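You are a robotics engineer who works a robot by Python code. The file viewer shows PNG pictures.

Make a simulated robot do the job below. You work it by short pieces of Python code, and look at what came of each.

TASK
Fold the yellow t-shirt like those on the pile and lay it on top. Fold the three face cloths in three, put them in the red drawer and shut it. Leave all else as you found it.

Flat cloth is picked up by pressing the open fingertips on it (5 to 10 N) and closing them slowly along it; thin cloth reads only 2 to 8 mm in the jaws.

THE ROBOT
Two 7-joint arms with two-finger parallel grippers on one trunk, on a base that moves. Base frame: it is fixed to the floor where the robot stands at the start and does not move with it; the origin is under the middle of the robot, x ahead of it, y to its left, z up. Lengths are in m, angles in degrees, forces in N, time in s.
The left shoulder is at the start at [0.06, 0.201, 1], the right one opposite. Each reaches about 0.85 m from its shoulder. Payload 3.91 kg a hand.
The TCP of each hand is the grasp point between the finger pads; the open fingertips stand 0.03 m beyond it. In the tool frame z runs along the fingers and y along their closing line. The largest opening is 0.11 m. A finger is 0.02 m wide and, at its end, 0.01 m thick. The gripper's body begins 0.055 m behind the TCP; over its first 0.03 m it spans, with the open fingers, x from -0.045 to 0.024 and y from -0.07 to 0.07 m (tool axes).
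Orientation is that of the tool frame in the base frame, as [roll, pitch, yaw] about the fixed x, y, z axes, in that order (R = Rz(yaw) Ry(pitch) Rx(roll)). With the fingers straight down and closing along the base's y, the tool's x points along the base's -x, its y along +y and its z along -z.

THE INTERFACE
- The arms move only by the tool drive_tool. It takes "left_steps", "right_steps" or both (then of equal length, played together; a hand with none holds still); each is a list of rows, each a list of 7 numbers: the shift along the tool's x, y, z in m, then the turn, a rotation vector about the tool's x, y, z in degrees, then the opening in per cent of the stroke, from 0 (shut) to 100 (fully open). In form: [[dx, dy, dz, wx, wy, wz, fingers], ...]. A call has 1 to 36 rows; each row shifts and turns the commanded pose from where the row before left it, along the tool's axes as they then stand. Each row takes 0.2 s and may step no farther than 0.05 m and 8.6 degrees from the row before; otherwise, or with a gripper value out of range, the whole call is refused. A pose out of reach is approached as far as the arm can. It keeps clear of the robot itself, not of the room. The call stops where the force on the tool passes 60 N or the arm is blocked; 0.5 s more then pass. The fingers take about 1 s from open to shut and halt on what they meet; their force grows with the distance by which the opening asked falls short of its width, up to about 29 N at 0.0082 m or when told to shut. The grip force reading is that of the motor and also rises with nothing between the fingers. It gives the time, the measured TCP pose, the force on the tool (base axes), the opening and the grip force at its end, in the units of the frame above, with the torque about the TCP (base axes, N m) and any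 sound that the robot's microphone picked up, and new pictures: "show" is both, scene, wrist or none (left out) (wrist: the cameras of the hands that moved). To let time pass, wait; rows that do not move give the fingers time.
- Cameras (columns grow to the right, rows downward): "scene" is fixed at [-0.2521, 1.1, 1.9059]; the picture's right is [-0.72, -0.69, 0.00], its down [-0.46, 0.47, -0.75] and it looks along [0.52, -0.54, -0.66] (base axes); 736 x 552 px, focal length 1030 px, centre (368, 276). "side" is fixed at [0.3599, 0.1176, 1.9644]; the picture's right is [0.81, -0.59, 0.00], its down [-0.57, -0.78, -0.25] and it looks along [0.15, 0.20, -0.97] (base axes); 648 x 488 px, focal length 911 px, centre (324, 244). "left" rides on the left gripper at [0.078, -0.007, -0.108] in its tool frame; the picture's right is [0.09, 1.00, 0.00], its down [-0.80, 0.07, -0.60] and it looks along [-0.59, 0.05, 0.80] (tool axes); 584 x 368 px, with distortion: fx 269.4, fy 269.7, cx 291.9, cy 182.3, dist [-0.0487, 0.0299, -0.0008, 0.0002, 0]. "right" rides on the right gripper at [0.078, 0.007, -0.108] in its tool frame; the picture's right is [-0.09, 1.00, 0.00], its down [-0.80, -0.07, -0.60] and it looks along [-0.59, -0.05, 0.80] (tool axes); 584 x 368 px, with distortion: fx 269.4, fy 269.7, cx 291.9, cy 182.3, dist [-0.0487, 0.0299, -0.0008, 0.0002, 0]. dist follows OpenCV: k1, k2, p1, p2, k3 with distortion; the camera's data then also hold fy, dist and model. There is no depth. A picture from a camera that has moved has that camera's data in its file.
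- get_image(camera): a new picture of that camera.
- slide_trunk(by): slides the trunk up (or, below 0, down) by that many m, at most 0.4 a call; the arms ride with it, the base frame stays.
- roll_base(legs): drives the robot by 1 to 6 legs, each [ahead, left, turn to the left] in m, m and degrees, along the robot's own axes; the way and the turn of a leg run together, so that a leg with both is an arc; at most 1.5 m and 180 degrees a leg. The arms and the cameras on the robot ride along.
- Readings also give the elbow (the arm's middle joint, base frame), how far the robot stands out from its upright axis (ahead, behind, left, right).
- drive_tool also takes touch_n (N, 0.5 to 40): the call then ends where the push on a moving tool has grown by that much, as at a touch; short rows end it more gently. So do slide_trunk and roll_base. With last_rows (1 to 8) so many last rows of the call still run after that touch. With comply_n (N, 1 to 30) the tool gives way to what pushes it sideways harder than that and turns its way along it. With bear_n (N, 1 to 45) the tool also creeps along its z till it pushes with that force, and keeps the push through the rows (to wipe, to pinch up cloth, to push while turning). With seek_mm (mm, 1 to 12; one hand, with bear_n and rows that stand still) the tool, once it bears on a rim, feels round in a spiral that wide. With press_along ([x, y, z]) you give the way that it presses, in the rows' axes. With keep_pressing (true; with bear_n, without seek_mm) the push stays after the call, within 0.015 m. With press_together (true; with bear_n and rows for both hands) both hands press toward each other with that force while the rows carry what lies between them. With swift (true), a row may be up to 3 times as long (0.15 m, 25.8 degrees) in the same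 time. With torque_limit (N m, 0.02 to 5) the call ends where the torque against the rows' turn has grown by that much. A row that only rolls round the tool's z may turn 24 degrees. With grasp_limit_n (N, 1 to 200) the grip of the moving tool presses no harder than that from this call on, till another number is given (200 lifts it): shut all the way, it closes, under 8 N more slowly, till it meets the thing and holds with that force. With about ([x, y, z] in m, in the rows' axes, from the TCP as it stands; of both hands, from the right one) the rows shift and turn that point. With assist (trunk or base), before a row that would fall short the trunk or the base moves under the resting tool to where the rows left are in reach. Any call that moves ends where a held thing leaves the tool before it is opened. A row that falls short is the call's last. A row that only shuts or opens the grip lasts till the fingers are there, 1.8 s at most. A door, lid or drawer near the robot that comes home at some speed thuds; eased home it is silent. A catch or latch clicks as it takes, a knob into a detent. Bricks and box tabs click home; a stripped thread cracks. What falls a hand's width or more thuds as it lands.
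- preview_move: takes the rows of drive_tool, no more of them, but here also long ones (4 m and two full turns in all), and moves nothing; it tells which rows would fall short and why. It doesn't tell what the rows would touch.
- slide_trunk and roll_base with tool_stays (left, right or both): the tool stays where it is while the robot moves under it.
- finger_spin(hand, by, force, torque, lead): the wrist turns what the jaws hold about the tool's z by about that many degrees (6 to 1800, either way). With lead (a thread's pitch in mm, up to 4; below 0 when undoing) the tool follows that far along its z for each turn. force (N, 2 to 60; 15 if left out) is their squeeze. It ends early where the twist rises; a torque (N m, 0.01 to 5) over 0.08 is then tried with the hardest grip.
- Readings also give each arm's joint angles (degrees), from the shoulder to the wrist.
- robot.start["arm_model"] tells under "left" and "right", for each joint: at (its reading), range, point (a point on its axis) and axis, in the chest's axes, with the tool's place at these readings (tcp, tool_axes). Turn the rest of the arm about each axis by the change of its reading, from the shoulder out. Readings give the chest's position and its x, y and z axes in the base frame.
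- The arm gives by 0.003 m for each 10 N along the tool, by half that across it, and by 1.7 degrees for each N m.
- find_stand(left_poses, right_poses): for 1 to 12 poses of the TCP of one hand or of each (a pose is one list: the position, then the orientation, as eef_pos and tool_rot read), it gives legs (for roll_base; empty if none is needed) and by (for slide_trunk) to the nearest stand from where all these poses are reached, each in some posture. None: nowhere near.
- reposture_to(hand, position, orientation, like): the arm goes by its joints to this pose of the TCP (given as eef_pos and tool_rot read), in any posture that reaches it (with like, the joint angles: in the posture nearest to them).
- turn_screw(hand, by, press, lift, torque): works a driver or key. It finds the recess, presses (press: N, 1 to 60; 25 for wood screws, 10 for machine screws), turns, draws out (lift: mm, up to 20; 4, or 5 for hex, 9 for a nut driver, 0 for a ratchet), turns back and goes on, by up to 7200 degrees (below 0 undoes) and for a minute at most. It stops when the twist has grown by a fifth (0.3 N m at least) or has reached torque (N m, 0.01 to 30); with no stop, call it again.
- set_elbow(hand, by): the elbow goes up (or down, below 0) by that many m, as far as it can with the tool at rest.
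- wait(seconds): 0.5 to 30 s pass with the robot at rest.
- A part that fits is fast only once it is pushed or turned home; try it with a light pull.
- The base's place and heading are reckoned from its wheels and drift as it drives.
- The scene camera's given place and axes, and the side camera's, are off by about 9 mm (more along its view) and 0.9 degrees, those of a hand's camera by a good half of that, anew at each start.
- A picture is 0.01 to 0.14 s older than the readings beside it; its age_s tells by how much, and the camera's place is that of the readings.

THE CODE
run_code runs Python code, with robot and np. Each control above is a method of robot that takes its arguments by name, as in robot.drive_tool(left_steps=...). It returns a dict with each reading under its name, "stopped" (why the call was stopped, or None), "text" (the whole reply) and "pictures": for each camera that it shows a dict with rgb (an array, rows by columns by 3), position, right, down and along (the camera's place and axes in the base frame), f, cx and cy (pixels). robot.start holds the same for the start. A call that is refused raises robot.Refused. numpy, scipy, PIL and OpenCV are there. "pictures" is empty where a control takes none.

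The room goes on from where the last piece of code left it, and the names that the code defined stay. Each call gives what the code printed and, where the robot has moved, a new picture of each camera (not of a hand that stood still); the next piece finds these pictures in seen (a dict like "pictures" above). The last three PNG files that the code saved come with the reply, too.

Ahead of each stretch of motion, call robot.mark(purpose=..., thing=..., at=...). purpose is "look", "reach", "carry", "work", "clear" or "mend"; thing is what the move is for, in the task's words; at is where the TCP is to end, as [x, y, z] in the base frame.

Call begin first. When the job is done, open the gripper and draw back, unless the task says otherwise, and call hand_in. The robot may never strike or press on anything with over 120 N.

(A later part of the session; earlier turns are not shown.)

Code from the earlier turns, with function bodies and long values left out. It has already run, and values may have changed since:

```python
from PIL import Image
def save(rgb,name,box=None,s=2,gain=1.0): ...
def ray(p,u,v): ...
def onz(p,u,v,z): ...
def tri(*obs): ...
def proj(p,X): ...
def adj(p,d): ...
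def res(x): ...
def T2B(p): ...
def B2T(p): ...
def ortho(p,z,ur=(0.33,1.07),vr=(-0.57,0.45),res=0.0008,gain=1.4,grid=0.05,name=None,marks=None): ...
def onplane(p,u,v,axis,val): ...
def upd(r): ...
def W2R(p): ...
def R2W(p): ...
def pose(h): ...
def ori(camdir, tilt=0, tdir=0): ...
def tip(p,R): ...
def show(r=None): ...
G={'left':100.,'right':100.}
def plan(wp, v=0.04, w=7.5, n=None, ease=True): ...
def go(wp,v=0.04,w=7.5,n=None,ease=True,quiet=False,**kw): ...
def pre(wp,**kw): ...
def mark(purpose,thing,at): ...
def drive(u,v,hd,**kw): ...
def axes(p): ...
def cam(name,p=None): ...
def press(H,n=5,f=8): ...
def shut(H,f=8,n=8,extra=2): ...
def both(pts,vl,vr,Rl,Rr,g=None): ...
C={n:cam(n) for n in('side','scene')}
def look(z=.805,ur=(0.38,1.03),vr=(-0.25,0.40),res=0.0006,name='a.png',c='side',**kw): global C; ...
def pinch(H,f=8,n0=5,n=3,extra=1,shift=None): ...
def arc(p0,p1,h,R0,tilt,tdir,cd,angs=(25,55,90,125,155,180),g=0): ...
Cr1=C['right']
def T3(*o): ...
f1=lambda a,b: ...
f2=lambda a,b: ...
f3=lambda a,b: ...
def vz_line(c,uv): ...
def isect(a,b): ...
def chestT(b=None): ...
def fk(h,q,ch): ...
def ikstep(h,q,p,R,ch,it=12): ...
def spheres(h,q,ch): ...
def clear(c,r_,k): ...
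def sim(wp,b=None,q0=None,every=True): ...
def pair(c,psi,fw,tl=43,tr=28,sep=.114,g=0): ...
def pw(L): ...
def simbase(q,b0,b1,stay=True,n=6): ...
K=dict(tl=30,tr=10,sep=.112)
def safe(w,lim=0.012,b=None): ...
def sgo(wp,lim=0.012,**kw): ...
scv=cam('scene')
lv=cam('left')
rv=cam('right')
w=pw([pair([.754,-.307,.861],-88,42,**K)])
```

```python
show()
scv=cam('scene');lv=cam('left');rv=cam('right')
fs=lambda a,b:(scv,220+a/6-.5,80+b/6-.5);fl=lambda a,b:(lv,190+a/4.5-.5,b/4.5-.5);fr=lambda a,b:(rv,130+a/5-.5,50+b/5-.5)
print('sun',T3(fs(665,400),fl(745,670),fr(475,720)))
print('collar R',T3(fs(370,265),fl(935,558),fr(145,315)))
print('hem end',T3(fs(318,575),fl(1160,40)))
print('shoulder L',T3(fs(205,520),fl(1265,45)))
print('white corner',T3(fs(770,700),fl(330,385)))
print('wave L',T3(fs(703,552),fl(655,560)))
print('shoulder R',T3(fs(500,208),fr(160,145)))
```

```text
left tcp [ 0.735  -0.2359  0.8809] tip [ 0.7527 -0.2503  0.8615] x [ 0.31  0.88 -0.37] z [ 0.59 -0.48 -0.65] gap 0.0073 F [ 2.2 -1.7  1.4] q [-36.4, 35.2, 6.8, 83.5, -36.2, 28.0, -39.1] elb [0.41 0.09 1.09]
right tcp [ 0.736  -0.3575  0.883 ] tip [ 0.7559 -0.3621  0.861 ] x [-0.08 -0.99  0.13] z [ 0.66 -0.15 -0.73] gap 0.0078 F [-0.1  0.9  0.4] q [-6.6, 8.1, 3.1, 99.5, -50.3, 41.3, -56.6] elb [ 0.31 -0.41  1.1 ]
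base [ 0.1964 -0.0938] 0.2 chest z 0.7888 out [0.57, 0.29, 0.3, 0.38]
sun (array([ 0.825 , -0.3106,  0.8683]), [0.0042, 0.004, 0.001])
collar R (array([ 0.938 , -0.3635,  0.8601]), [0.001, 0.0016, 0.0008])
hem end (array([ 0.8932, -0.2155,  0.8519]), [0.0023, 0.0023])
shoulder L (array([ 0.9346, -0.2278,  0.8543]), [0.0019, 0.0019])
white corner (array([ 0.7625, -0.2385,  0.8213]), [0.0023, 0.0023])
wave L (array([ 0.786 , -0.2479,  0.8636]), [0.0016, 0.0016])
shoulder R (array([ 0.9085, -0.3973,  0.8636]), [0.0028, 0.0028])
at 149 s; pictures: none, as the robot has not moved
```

```python
mark('clear','yellow t-shirt',[0.70,-0.33,0.94])
r=upd(robot.drive_tool(left_steps=[[0,0,0,0,0,0,19]],right_steps=[[0,0,0,0,0,0,19]]));G.update(left=19,right=19)
w=pw([pair([.735,-.305,.882],-88,42,g=22,**K),pair([.722,-.285,.925],-88,40,g=30,**K)])
r=sgo(w,v=0.015,w=5)
C['scene']=cam('scene');save(C['scene']['rgb'],'a.png',(220,80,420,230),6,1.6)
```

```text
model clearance 0.028
stopped: None | t 156.0
left tcp [ 0.7022 -0.2144  0.9448] tip [ 0.7195 -0.2288  0.925 ] x [ 0.29  0.88 -0.38] z [ 0.58 -0.48 -0.66] gap 0.0333 F [ 1.1 -0.4  0. ] q [-36.2, 27.4, 10.7, 82.2, -31.3, 38.5, -42.5] elb [0.38 0.12 1.1 ]
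right tcp [ 0.7044 -0.3368  0.9474] tip [ 0.7237 -0.3414  0.9249] x [-0.08 -0.99  0.13] z [ 0.64 -0.15 -0.75] gap 0.0329 F [-0.3  0.   0. ] q [-10.7, 3.3, 7.2, 94.1, -45.3, 55.5, -60.4] elb [ 0.28 -0.41  1.11]
base [ 0.1964 -0.0938] 0.2 chest z 0.7887 out [0.55, 0.29, 0.3, 0.39]
at 156 s; pictures: scene, right, left, side, a.png
```

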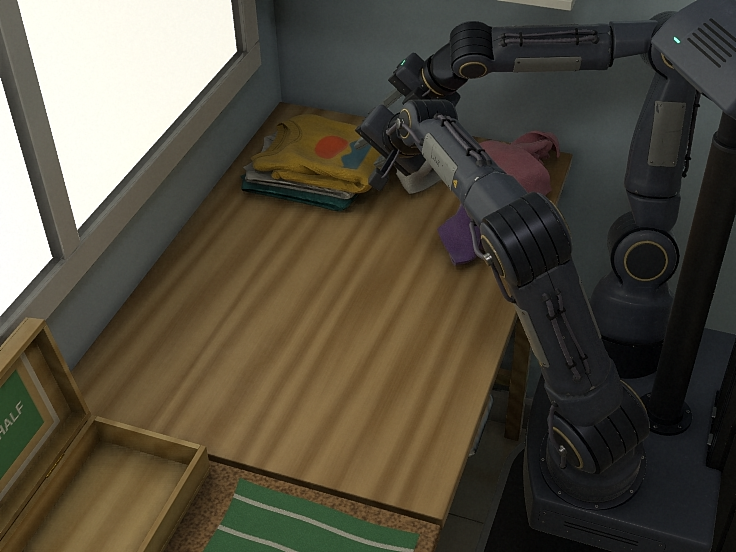

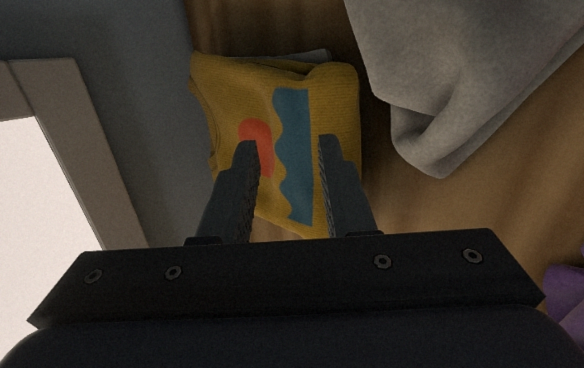

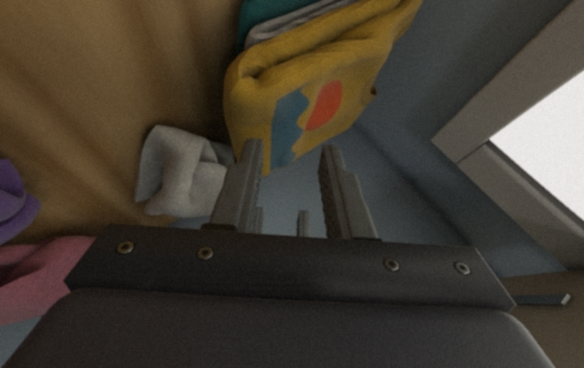

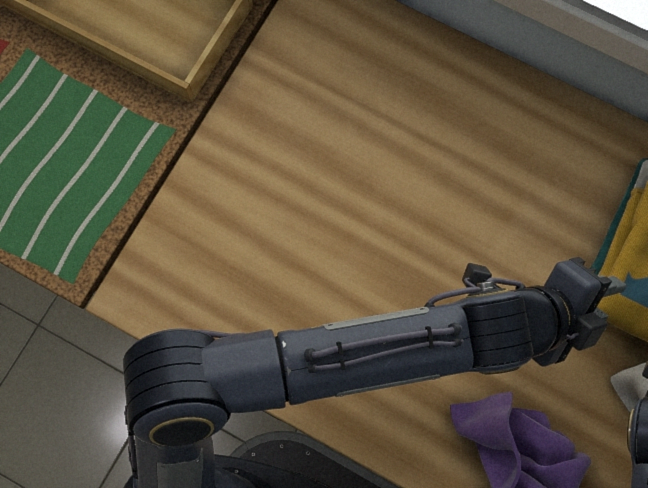

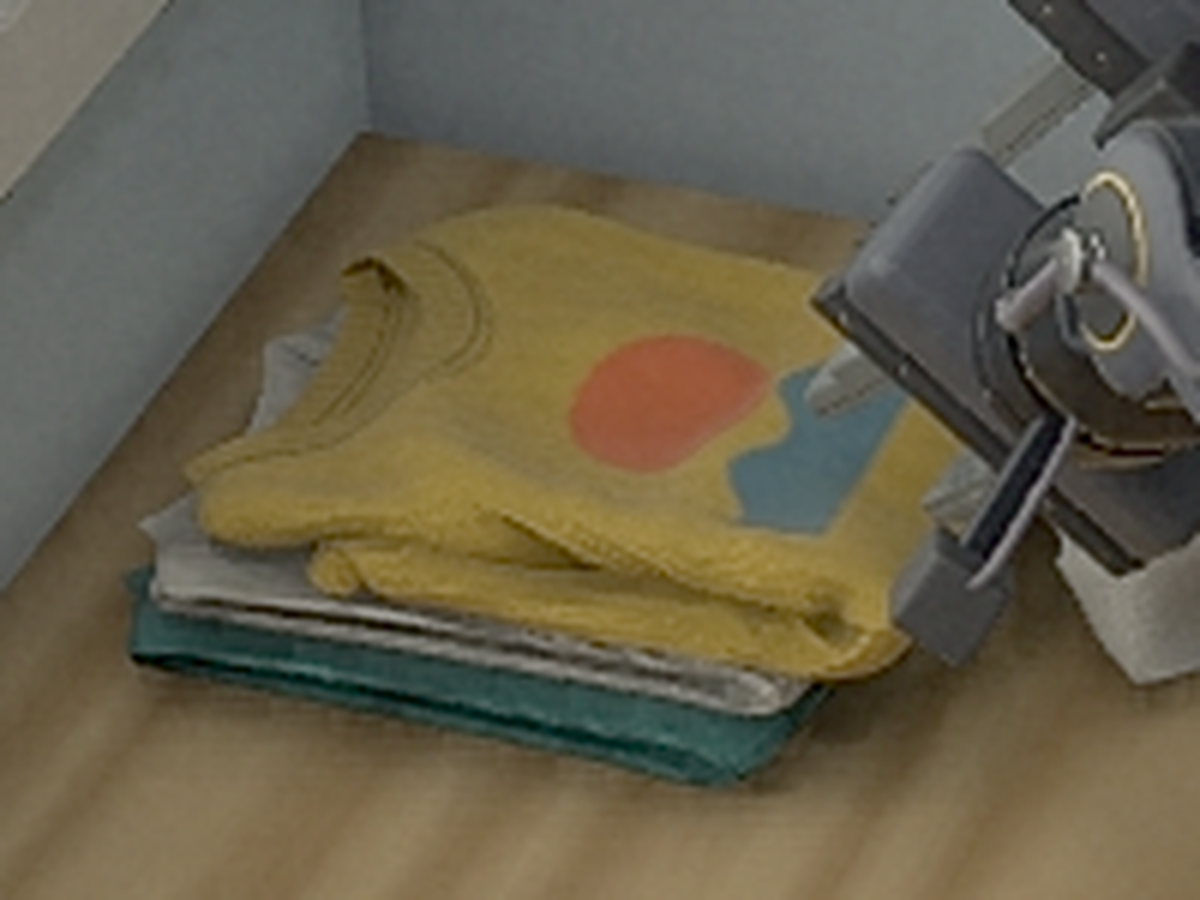

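```python
rv=cam('right');lv=cam('left');Cw1,Cw2=rv,lv
I1=ortho(rv,.855,(0.58,1.0),(-.48,-.16),0.0005,gain=1.9);I2=ortho(lv,.855,(0.58,1.0),(-.48,-.16),0.0005,gain=1.7)
J=Image.new('RGB',(I1.width*2,I1.height));J.paste(I1,(0,0));J.paste(I2,(I1.width,0));J.save('a.png')
ortho(cam('side'),.85,(0.58,1.0),(-.48,-.16),0.0005,name='b.png')
```

```text
at 156 s; pictures: a.png, b.png
```

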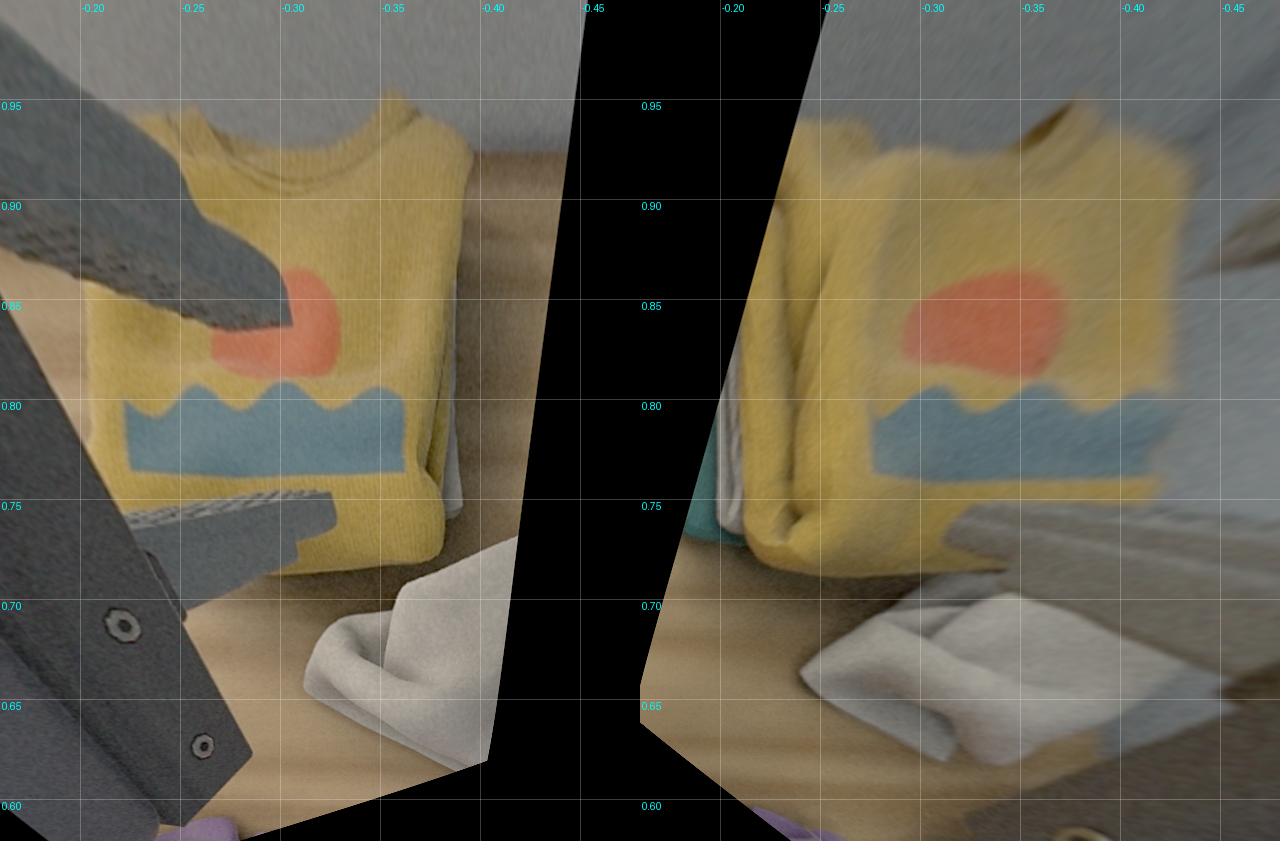

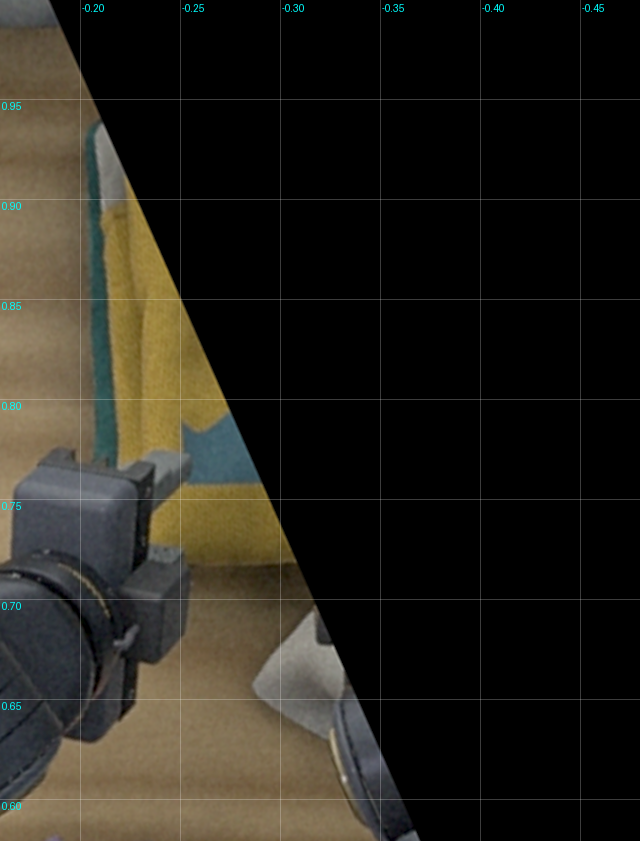

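```python
mark('work','yellow t-shirt',[0.72,-0.355,0.87])
K2=dict(tl=30,tr=10,sep=.112)
w=pw([pair([.697,-.298,.895],-89,26,g=5,**K2),pair([.697,-.302,.848],-89,16,g=5,**K2),pair([.712,-.303,.845],-89,15,g=5,**K2),pair([.728,-.303,.845],-89,15,g=5,**K2)])
r=sgo(w,v=0.012,w=6)
C['scene']=cam('scene');save(C['scene']['rgb'],'a.png',(220,80,420,230),6,1.6)
```

```text
model clearance 0.029
stopped: None | t 158.9
left tcp [ 0.7203 -0.2317  0.8702] tip [ 0.727  -0.2466  0.8451] x [ 0.11  0.87 -0.48] z [ 0.23 -0.5  -0.84] gap 0.0064 F [-0.2 -0.6 -1.2] q [-26.9, 41.9, 17.9, 67.5, -14.4, 55.7, -50.5] elb [0.46 0.1  1.06]
right tcp [ 0.7218 -0.3536  0.8734] tip [ 0.7295 -0.3585  0.8448] x [-0.02 -0.99  0.16] z [ 0.26 -0.16 -0.95] gap 0.0059 F [-0.5  0.2  0.1] q [-6.6, 18.6, 4.9, 80.4, -34.6, 73.4, -73.5] elb [ 0.37 -0.39  1.09]
base [ 0.1964 -0.0938] 0.2 chest z 0.7887 out [0.57, 0.29, 0.3, 0.37]
at 159 s; pictures: scene, right, left, side, a.png
```

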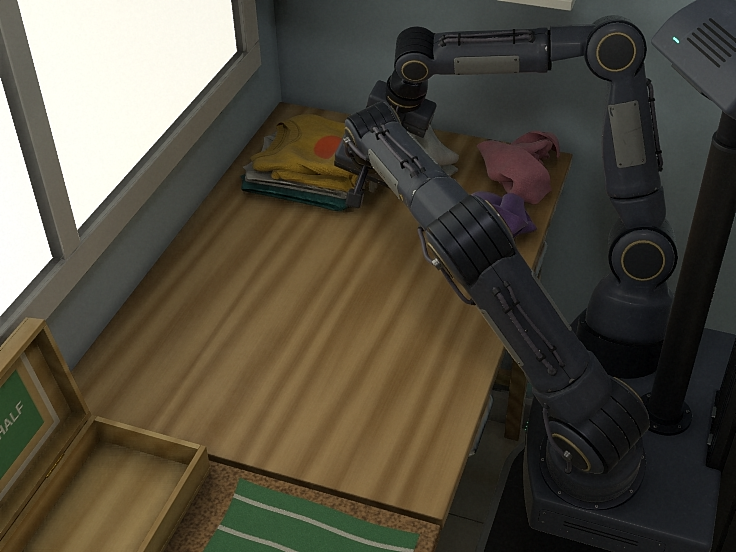

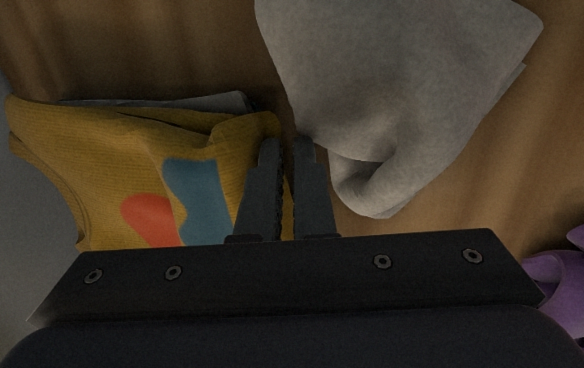

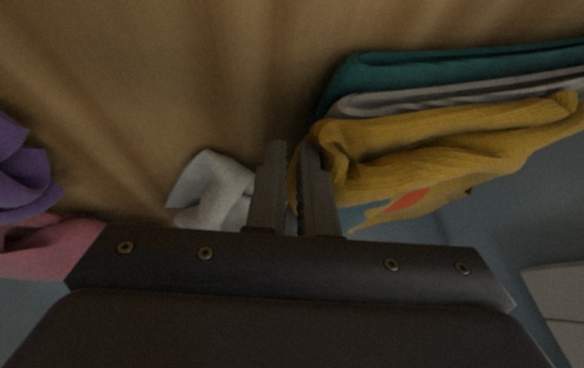

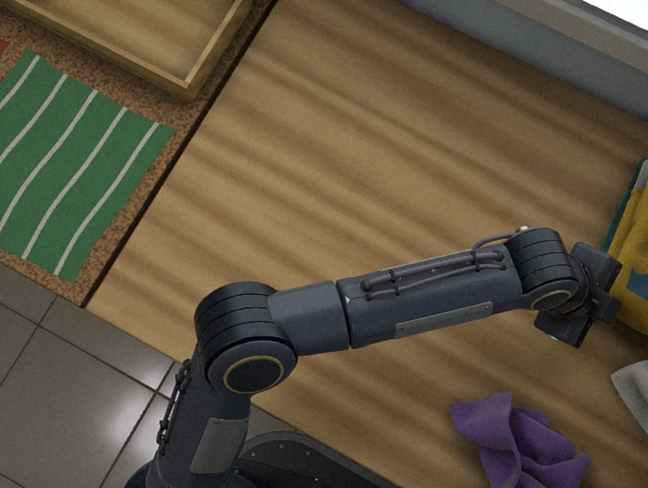

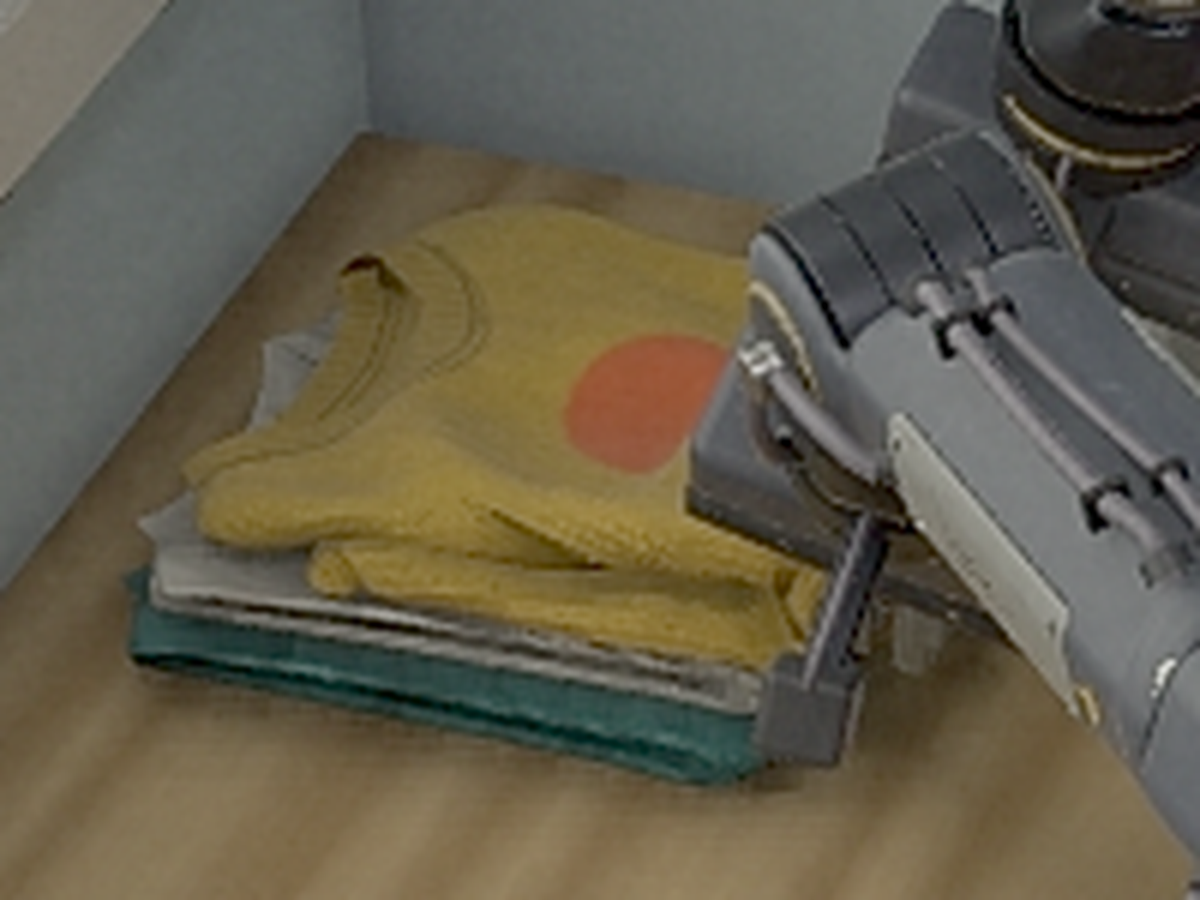

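```python
mark('clear','yellow t-shirt',[0.64,-0.36,0.95])
a,b=pair([.702,-.30,.865],-89,18,g=5,**K2)
Rw=ori(-110,28,-10);Rl2=ori(100,25,-30)
w={'left':[a,(tip([.68,-.20,.92],ori(92,30,-55)),ori(92,30,-55),25),(tip([.63,-.06,.95],Rl2),Rl2,45)],'right':[b,(tip([.685,-.36,.905],ori(-95,24,-20)),ori(-95,24,-20),25),(tip([.66,-.375,.915],Rw),Rw,45)]}
r=sgo(w,v=0.025)
C['scene']=cam('scene');save(C['scene']['rgb'],'a.png',(220,80,480,230),5,1.6)
Cw3=cam('right');save(Cw3['rgb'],'b.png',(0,0,584,260),2.6,1.9)
Cw4=cam('left');save(Cw4['rgb'],'c.png',(0,0,584,330),2.6,1.7)
```

```text
model clearance 0.018
stopped: None | t 162.8
left tcp [ 0.619  -0.0544  0.9776] tip [ 0.6299 -0.0607  0.9504] x [-0.12  0.96 -0.27] z [ 0.37 -0.21 -0.91] gap 0.0482 F [ 0.8 -0.2 -0.3] q [-30.6, 10.6, 11.4, 83.4, -21.9, 75.0, -38.8] elb [0.31 0.19 1.11]
right tcp [ 0.6461 -0.3718  0.9416] tip [ 0.66   -0.3745  0.9152] x [-0.32 -0.94 -0.07] z [ 0.46 -0.09 -0.88] gap 0.048 F [-0.2 -0.   0.1] q [-7.2, -2.4, 4.4, 93.2, -30.7, 67.1, -56.9] elb [ 0.24 -0.41  1.11]
base [ 0.1964 -0.0938] 0.2 chest z 0.7886 out [0.49, 0.29, 0.36, 0.39]
at 163 s; pictures: scene, right, left, side, a.png, b.png, c.png
```

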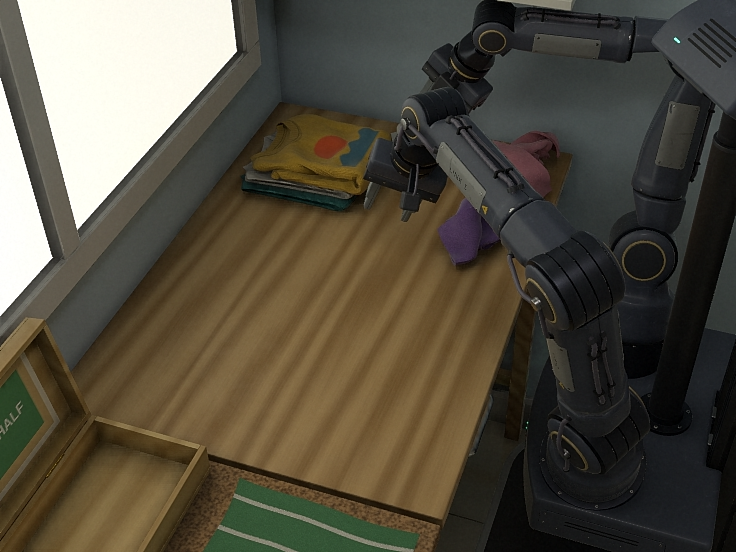

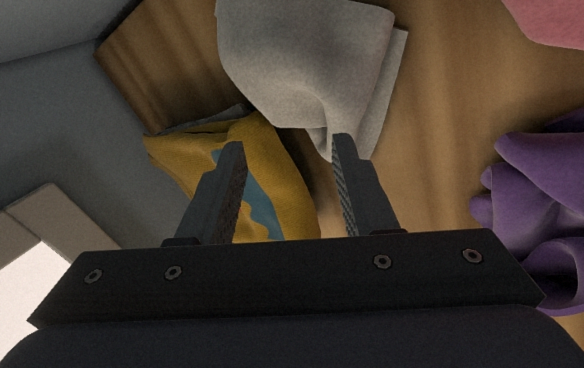

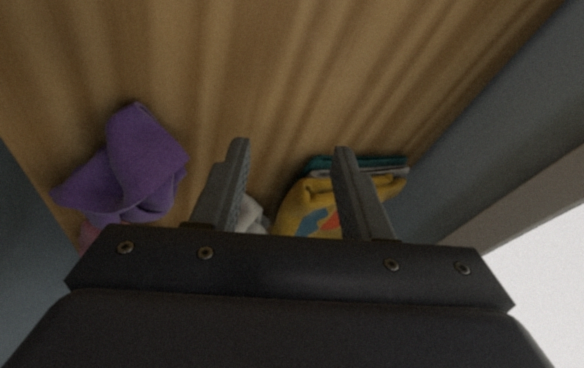

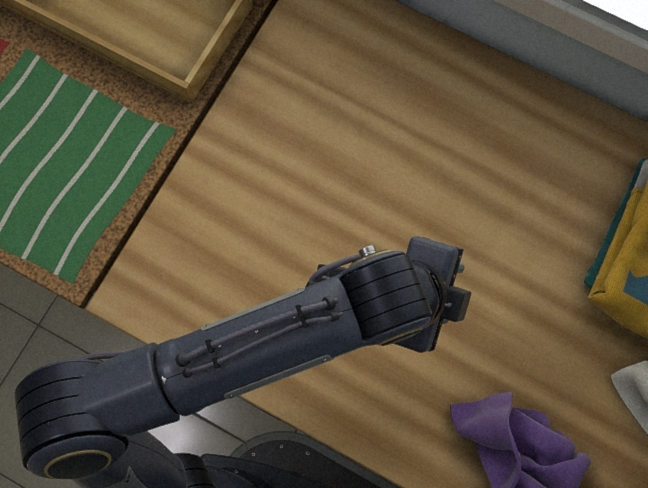

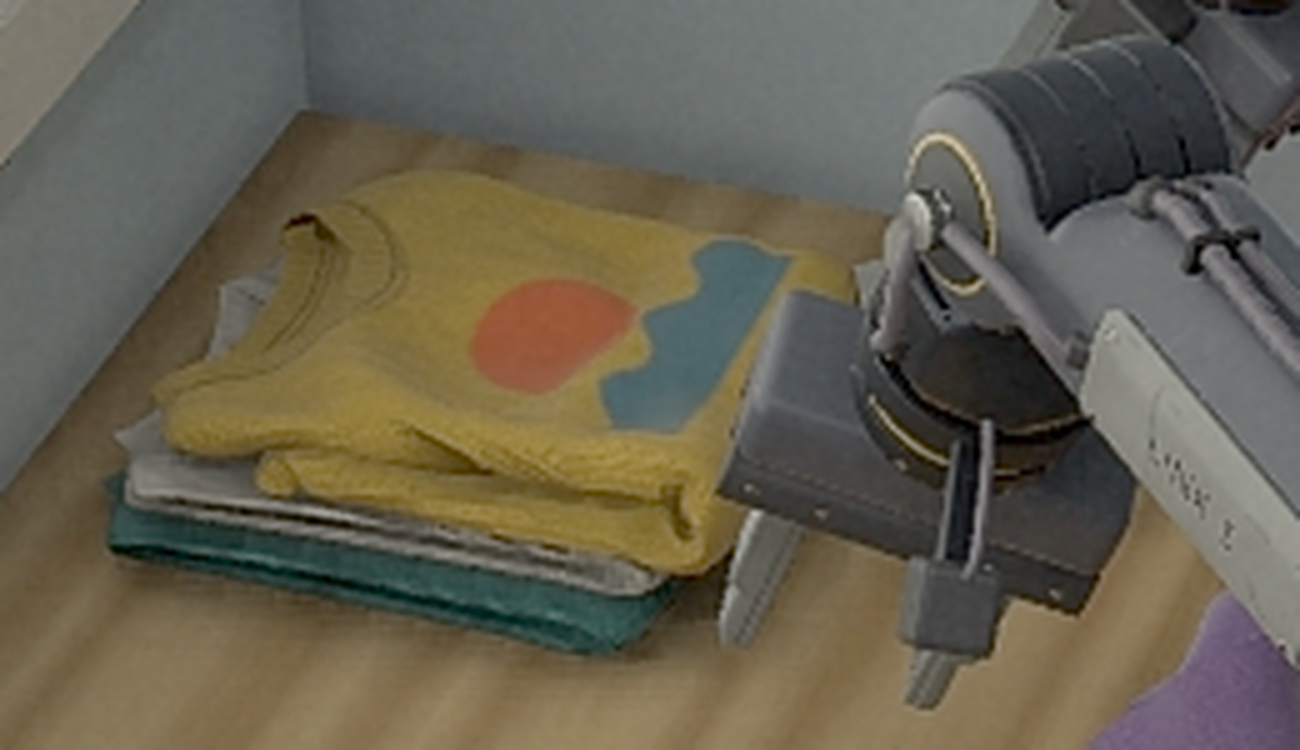

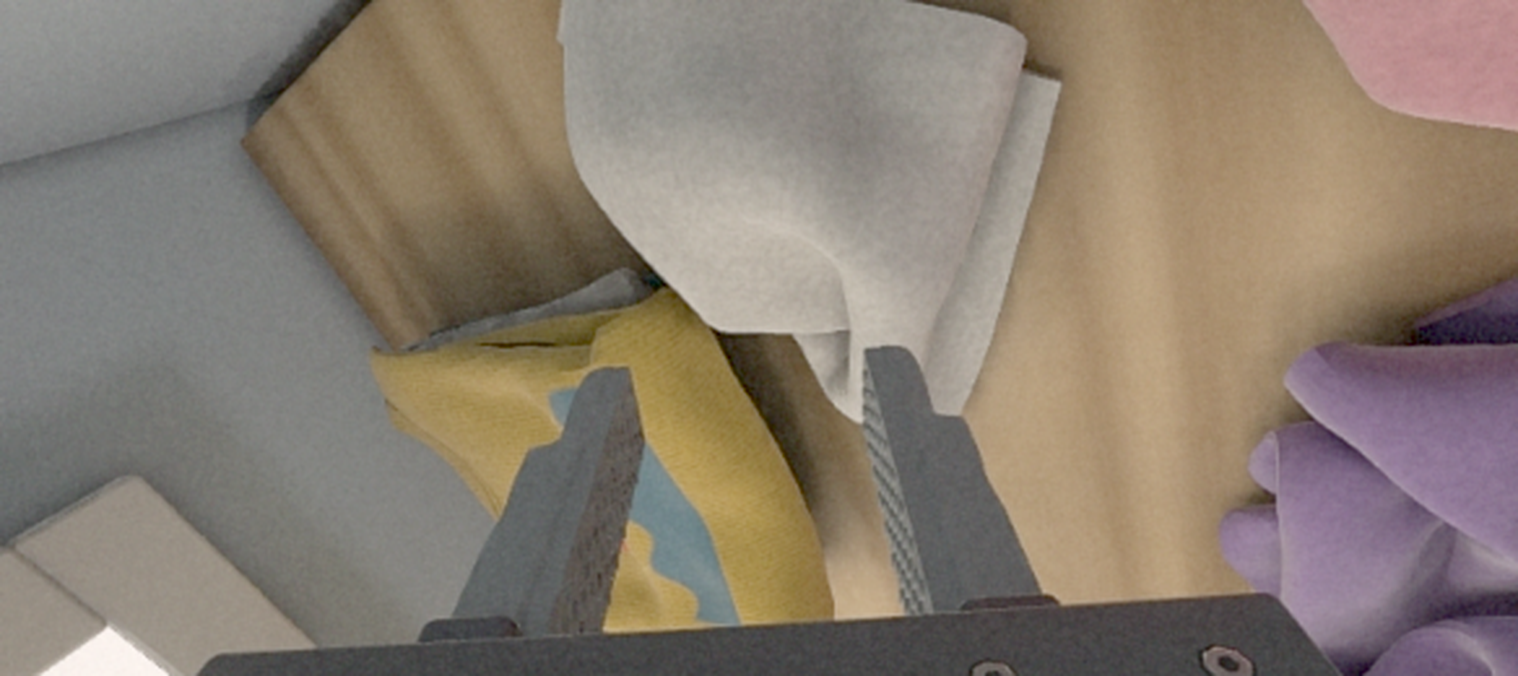

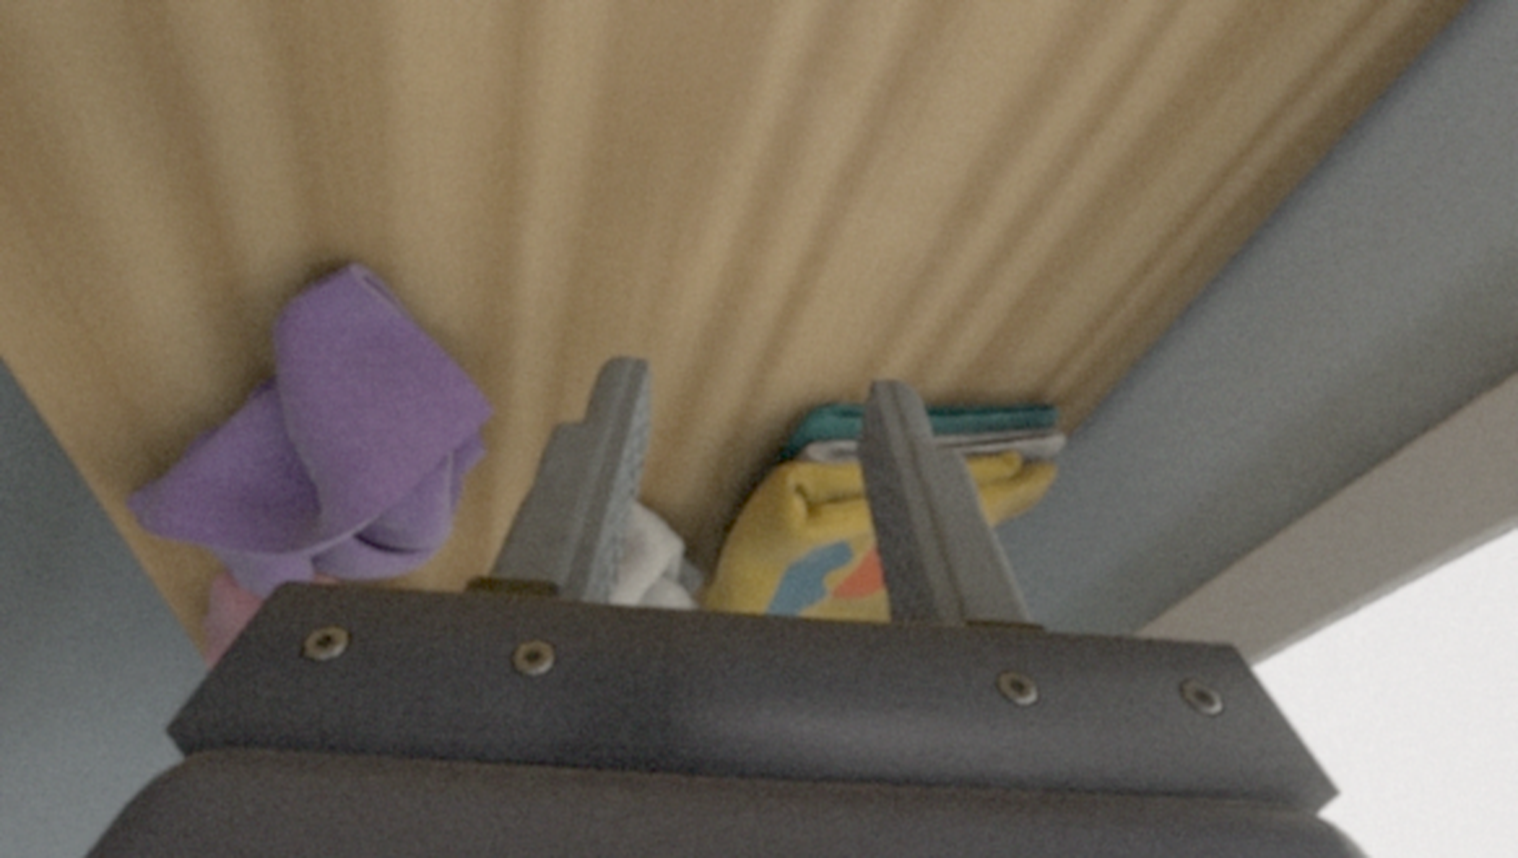

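```python
print('corner',T3((Cw3,408,31),(Cr1,143.5,59)),B2T(onz(Cw3,408,31,.803)),B2T(onz(Cr1,143.5,59,.803)))
print('lump',T3((Cw3,394,15),(Cr1,121,55)))
print('edge',B2T(onz(Cw3,385,112,.803)),B2T(onz(Cw3,394,27,.803)))
I1=ortho(Cw3,.803,(0.52,.78),(-.50,-.26),0.0004,gain=1.9,grid=.02);I2=ortho(Cr1,.803,(0.52,.78),(-.50,-.26),0.0004,gain=1.7,grid=.02)
J=Image.new('RGB',(I1.width*2,I1.height));J.paste(I1,(0,0));J.paste(I2,(I1.width,0));J.save('a.png')
```

```text
corner (array([ 0.6077, -0.3959,  0.8119]), [0.0003, 0.0003]) [ 0.6092 -0.3946  0.803 ] [ 0.6117 -0.3992  0.803 ]
lump (array([ 0.6093, -0.4106,  0.8258]), [0.0015, 0.0015])
edge [ 0.6393 -0.338   0.803 ] [ 0.6176 -0.4003  0.803 ]
at 163 s; pictures: a.png
```

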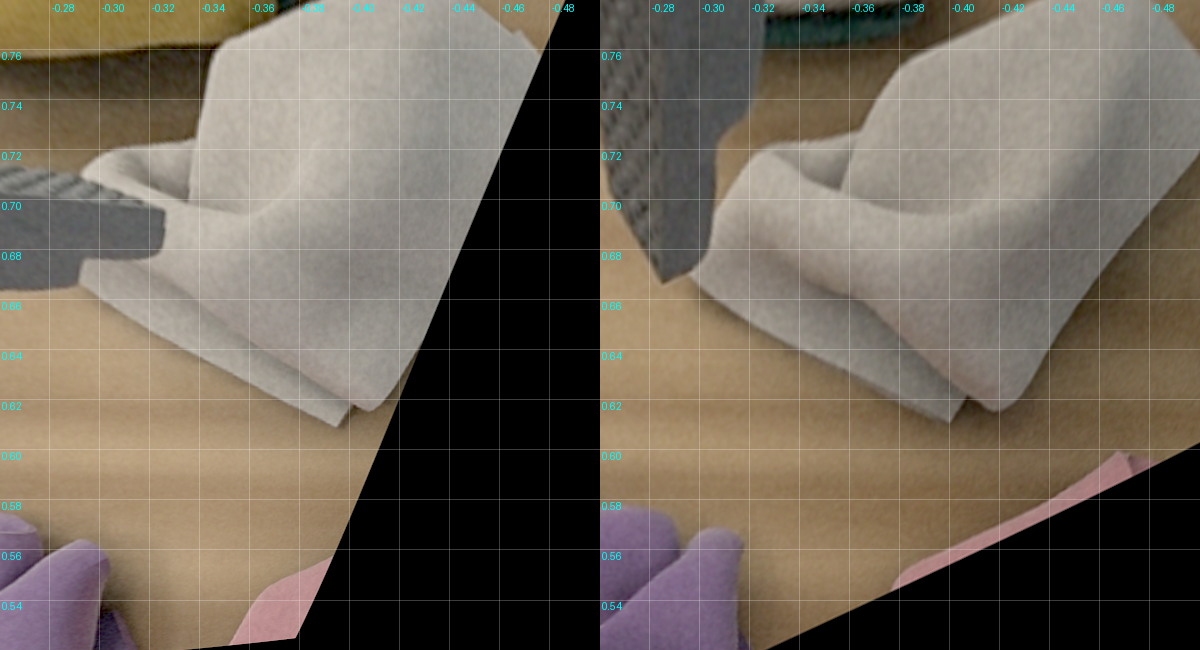

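```python
e=np.array([np.cos(np.radians(61)),np.sin(np.radians(61)),0]);nrm=np.array([e[1],-e[0],0])
cW=np.array([.6085,-.395,.80]);gW=cW+e*.022+nrm*.003
Rg=ori(151,14,-29)
mark('reach','white face cloth',tip(gW,Rg))
w={'right':[(tip([.62,-.365,.885],ori(-165,20,-20)),ori(-165,20,-20),34),(tip(gW+[0,0,.035]-nrm*.008,Rg),Rg,32)]}
r=sgo(w,v=0.025)
cv=cam('right');save(cv['rgb'],'a.png',(100,0,500,260),3.5,1.8)
ortho(cv,.803,(0.54,.70),(-.46,-.30),0.0002,gain=1.9,grid=.02,name='b.png',marks=[gW+e*.0175,gW-e*.0175,cW])
```

```text
model clearance 0.02
stopped: None | t 166.3
left tcp [ 0.6187 -0.0547  0.9773] tip [ 0.6297 -0.0611  0.9501] x [-0.12  0.95 -0.27] z [ 0.37 -0.21 -0.91] gap 0.0482 F [ 0.5 -0.3  0. ] q [-30.6, 10.6, 11.4, 83.5, -21.9, 74.9, -38.8] elb [0.31 0.19 1.11]
right tcp [ 0.6084 -0.3696  0.864 ] tip [ 0.6147 -0.373   0.8349] x [-0.85  0.47 -0.24] z [ 0.21 -0.11 -0.97] gap 0.035 F [ 0.  -0.1 -0.5] q [-3.4, 0.6, 5.3, 100.9, -29.5, 71.7, 43.2] elb [ 0.26 -0.41  1.11]
base [ 0.1964 -0.0938] 0.2 chest z 0.7886 out [0.46, 0.29, 0.36, 0.38]
at 166 s; pictures: scene, right, side, a.png, b.png
```

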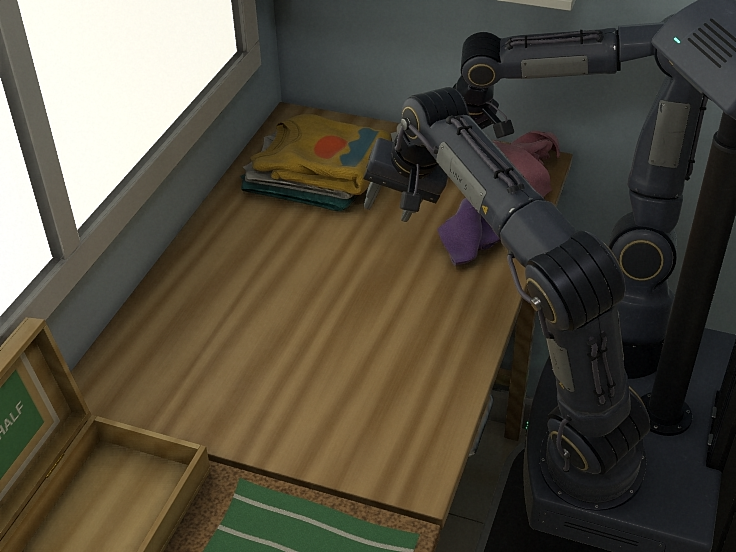

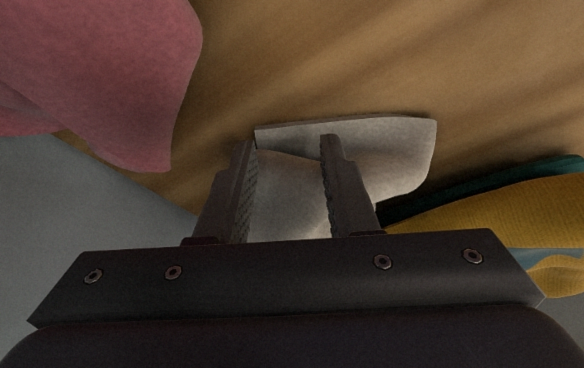

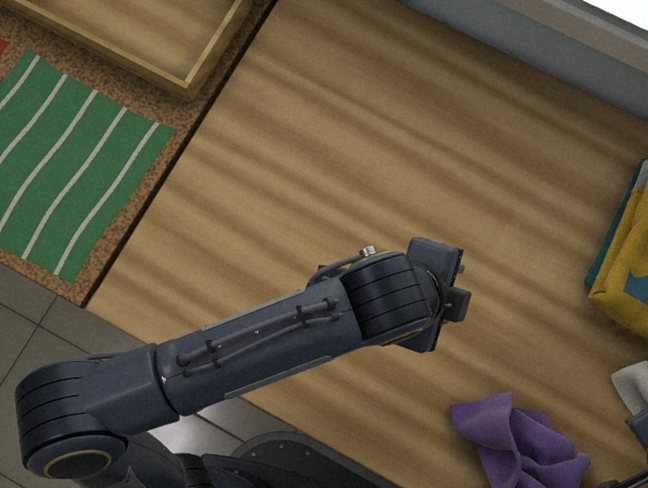

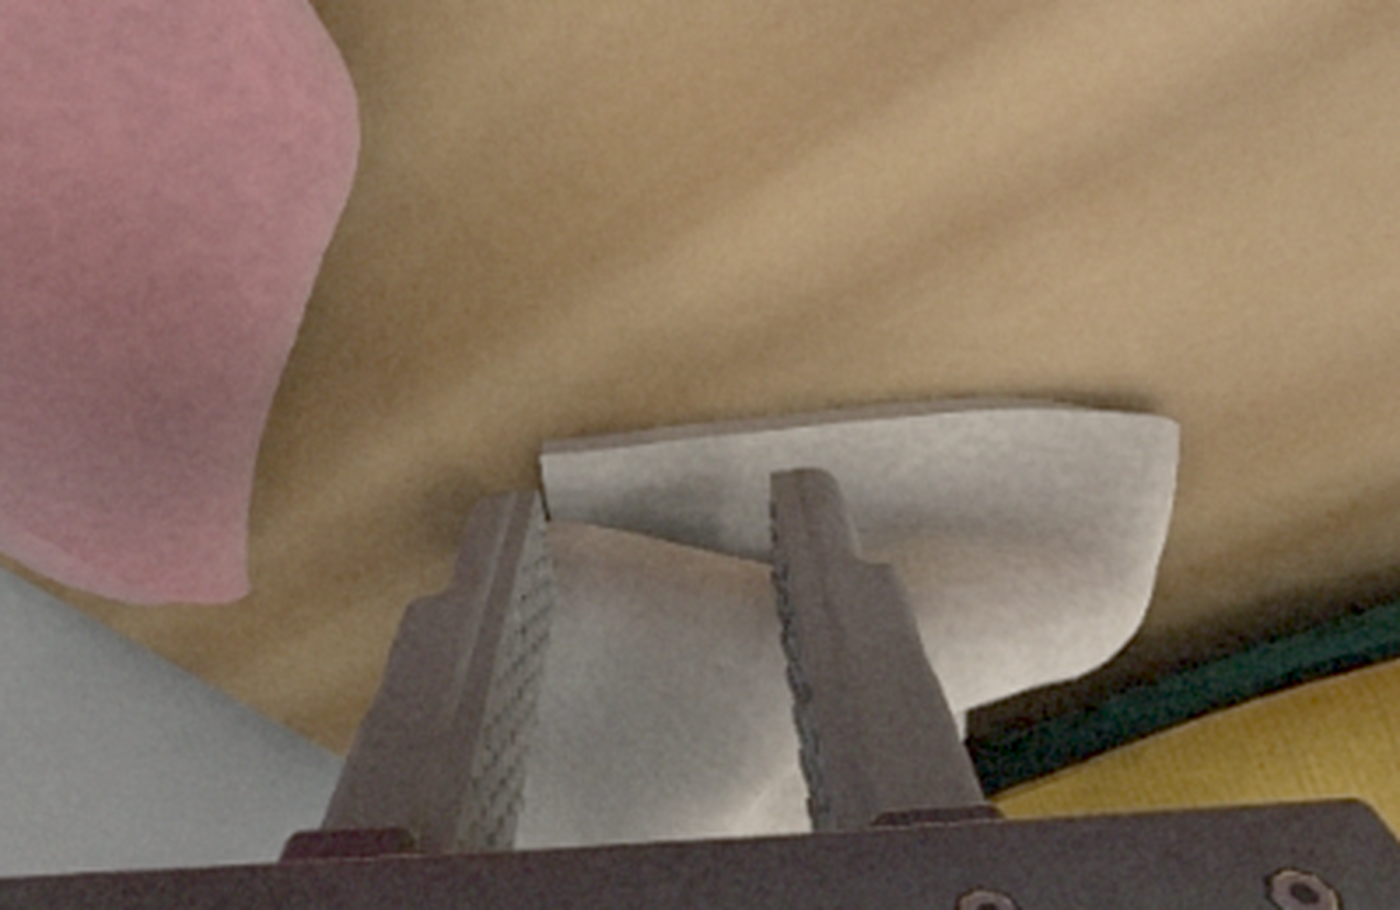

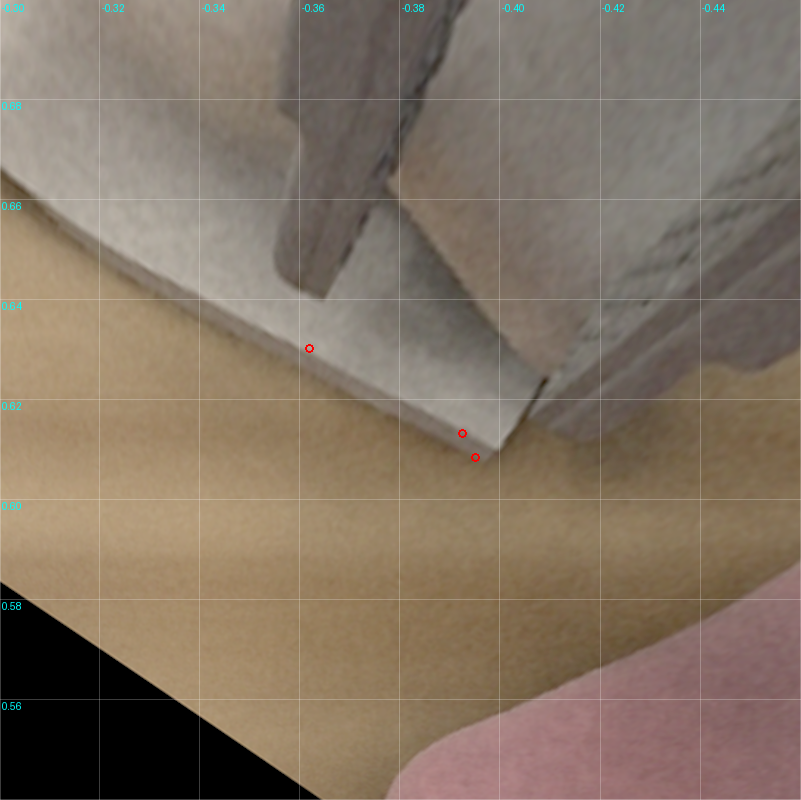

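```python
gW=cW+e*.020+nrm*.0075
r=go({'right':[(tip(gW+[0,0,.018]-nrm*.004,Rg),Rg,32),(tip(gW+[0,0,.008],Rg),Rg,32)]},v=0.012,quiet=True)
r=pinch(['right'],7,6,3)
cv=cam('right');save(cv['rgb'],'a.png',(100,0,500,260),3.5,1.8)
```

```text
stopped: None | t 170.9
left tcp [ 0.6186 -0.0545  0.9773] tip [ 0.6296 -0.0608  0.9501] x [-0.12  0.95 -0.27] z [ 0.37 -0.21 -0.91] gap 0.0482 F [ 0.7 -0.3  0.1] q [-30.6, 10.6, 11.4, 83.5, -21.9, 74.9, -38.8] elb [0.31 0.19 1.11]
right tcp [ 0.6198 -0.3773  0.8339] tip [ 0.6262 -0.3808  0.8048] x [-0.84  0.48 -0.24] z [ 0.21 -0.12 -0.97] gap 0.0062 F [-0.4  1.7  7. ] q [-1.7, 3.2, 3.7, 103.1, -30.5, 65.8, 43.5] elb [ 0.28 -0.41  1.11]
base [ 0.1964 -0.0938] 0.2 chest z 0.7887 out [0.46, 0.29, 0.36, 0.38]
grip 0.1 16.7
at 171 s; pictures: scene, right, side, a.png
```

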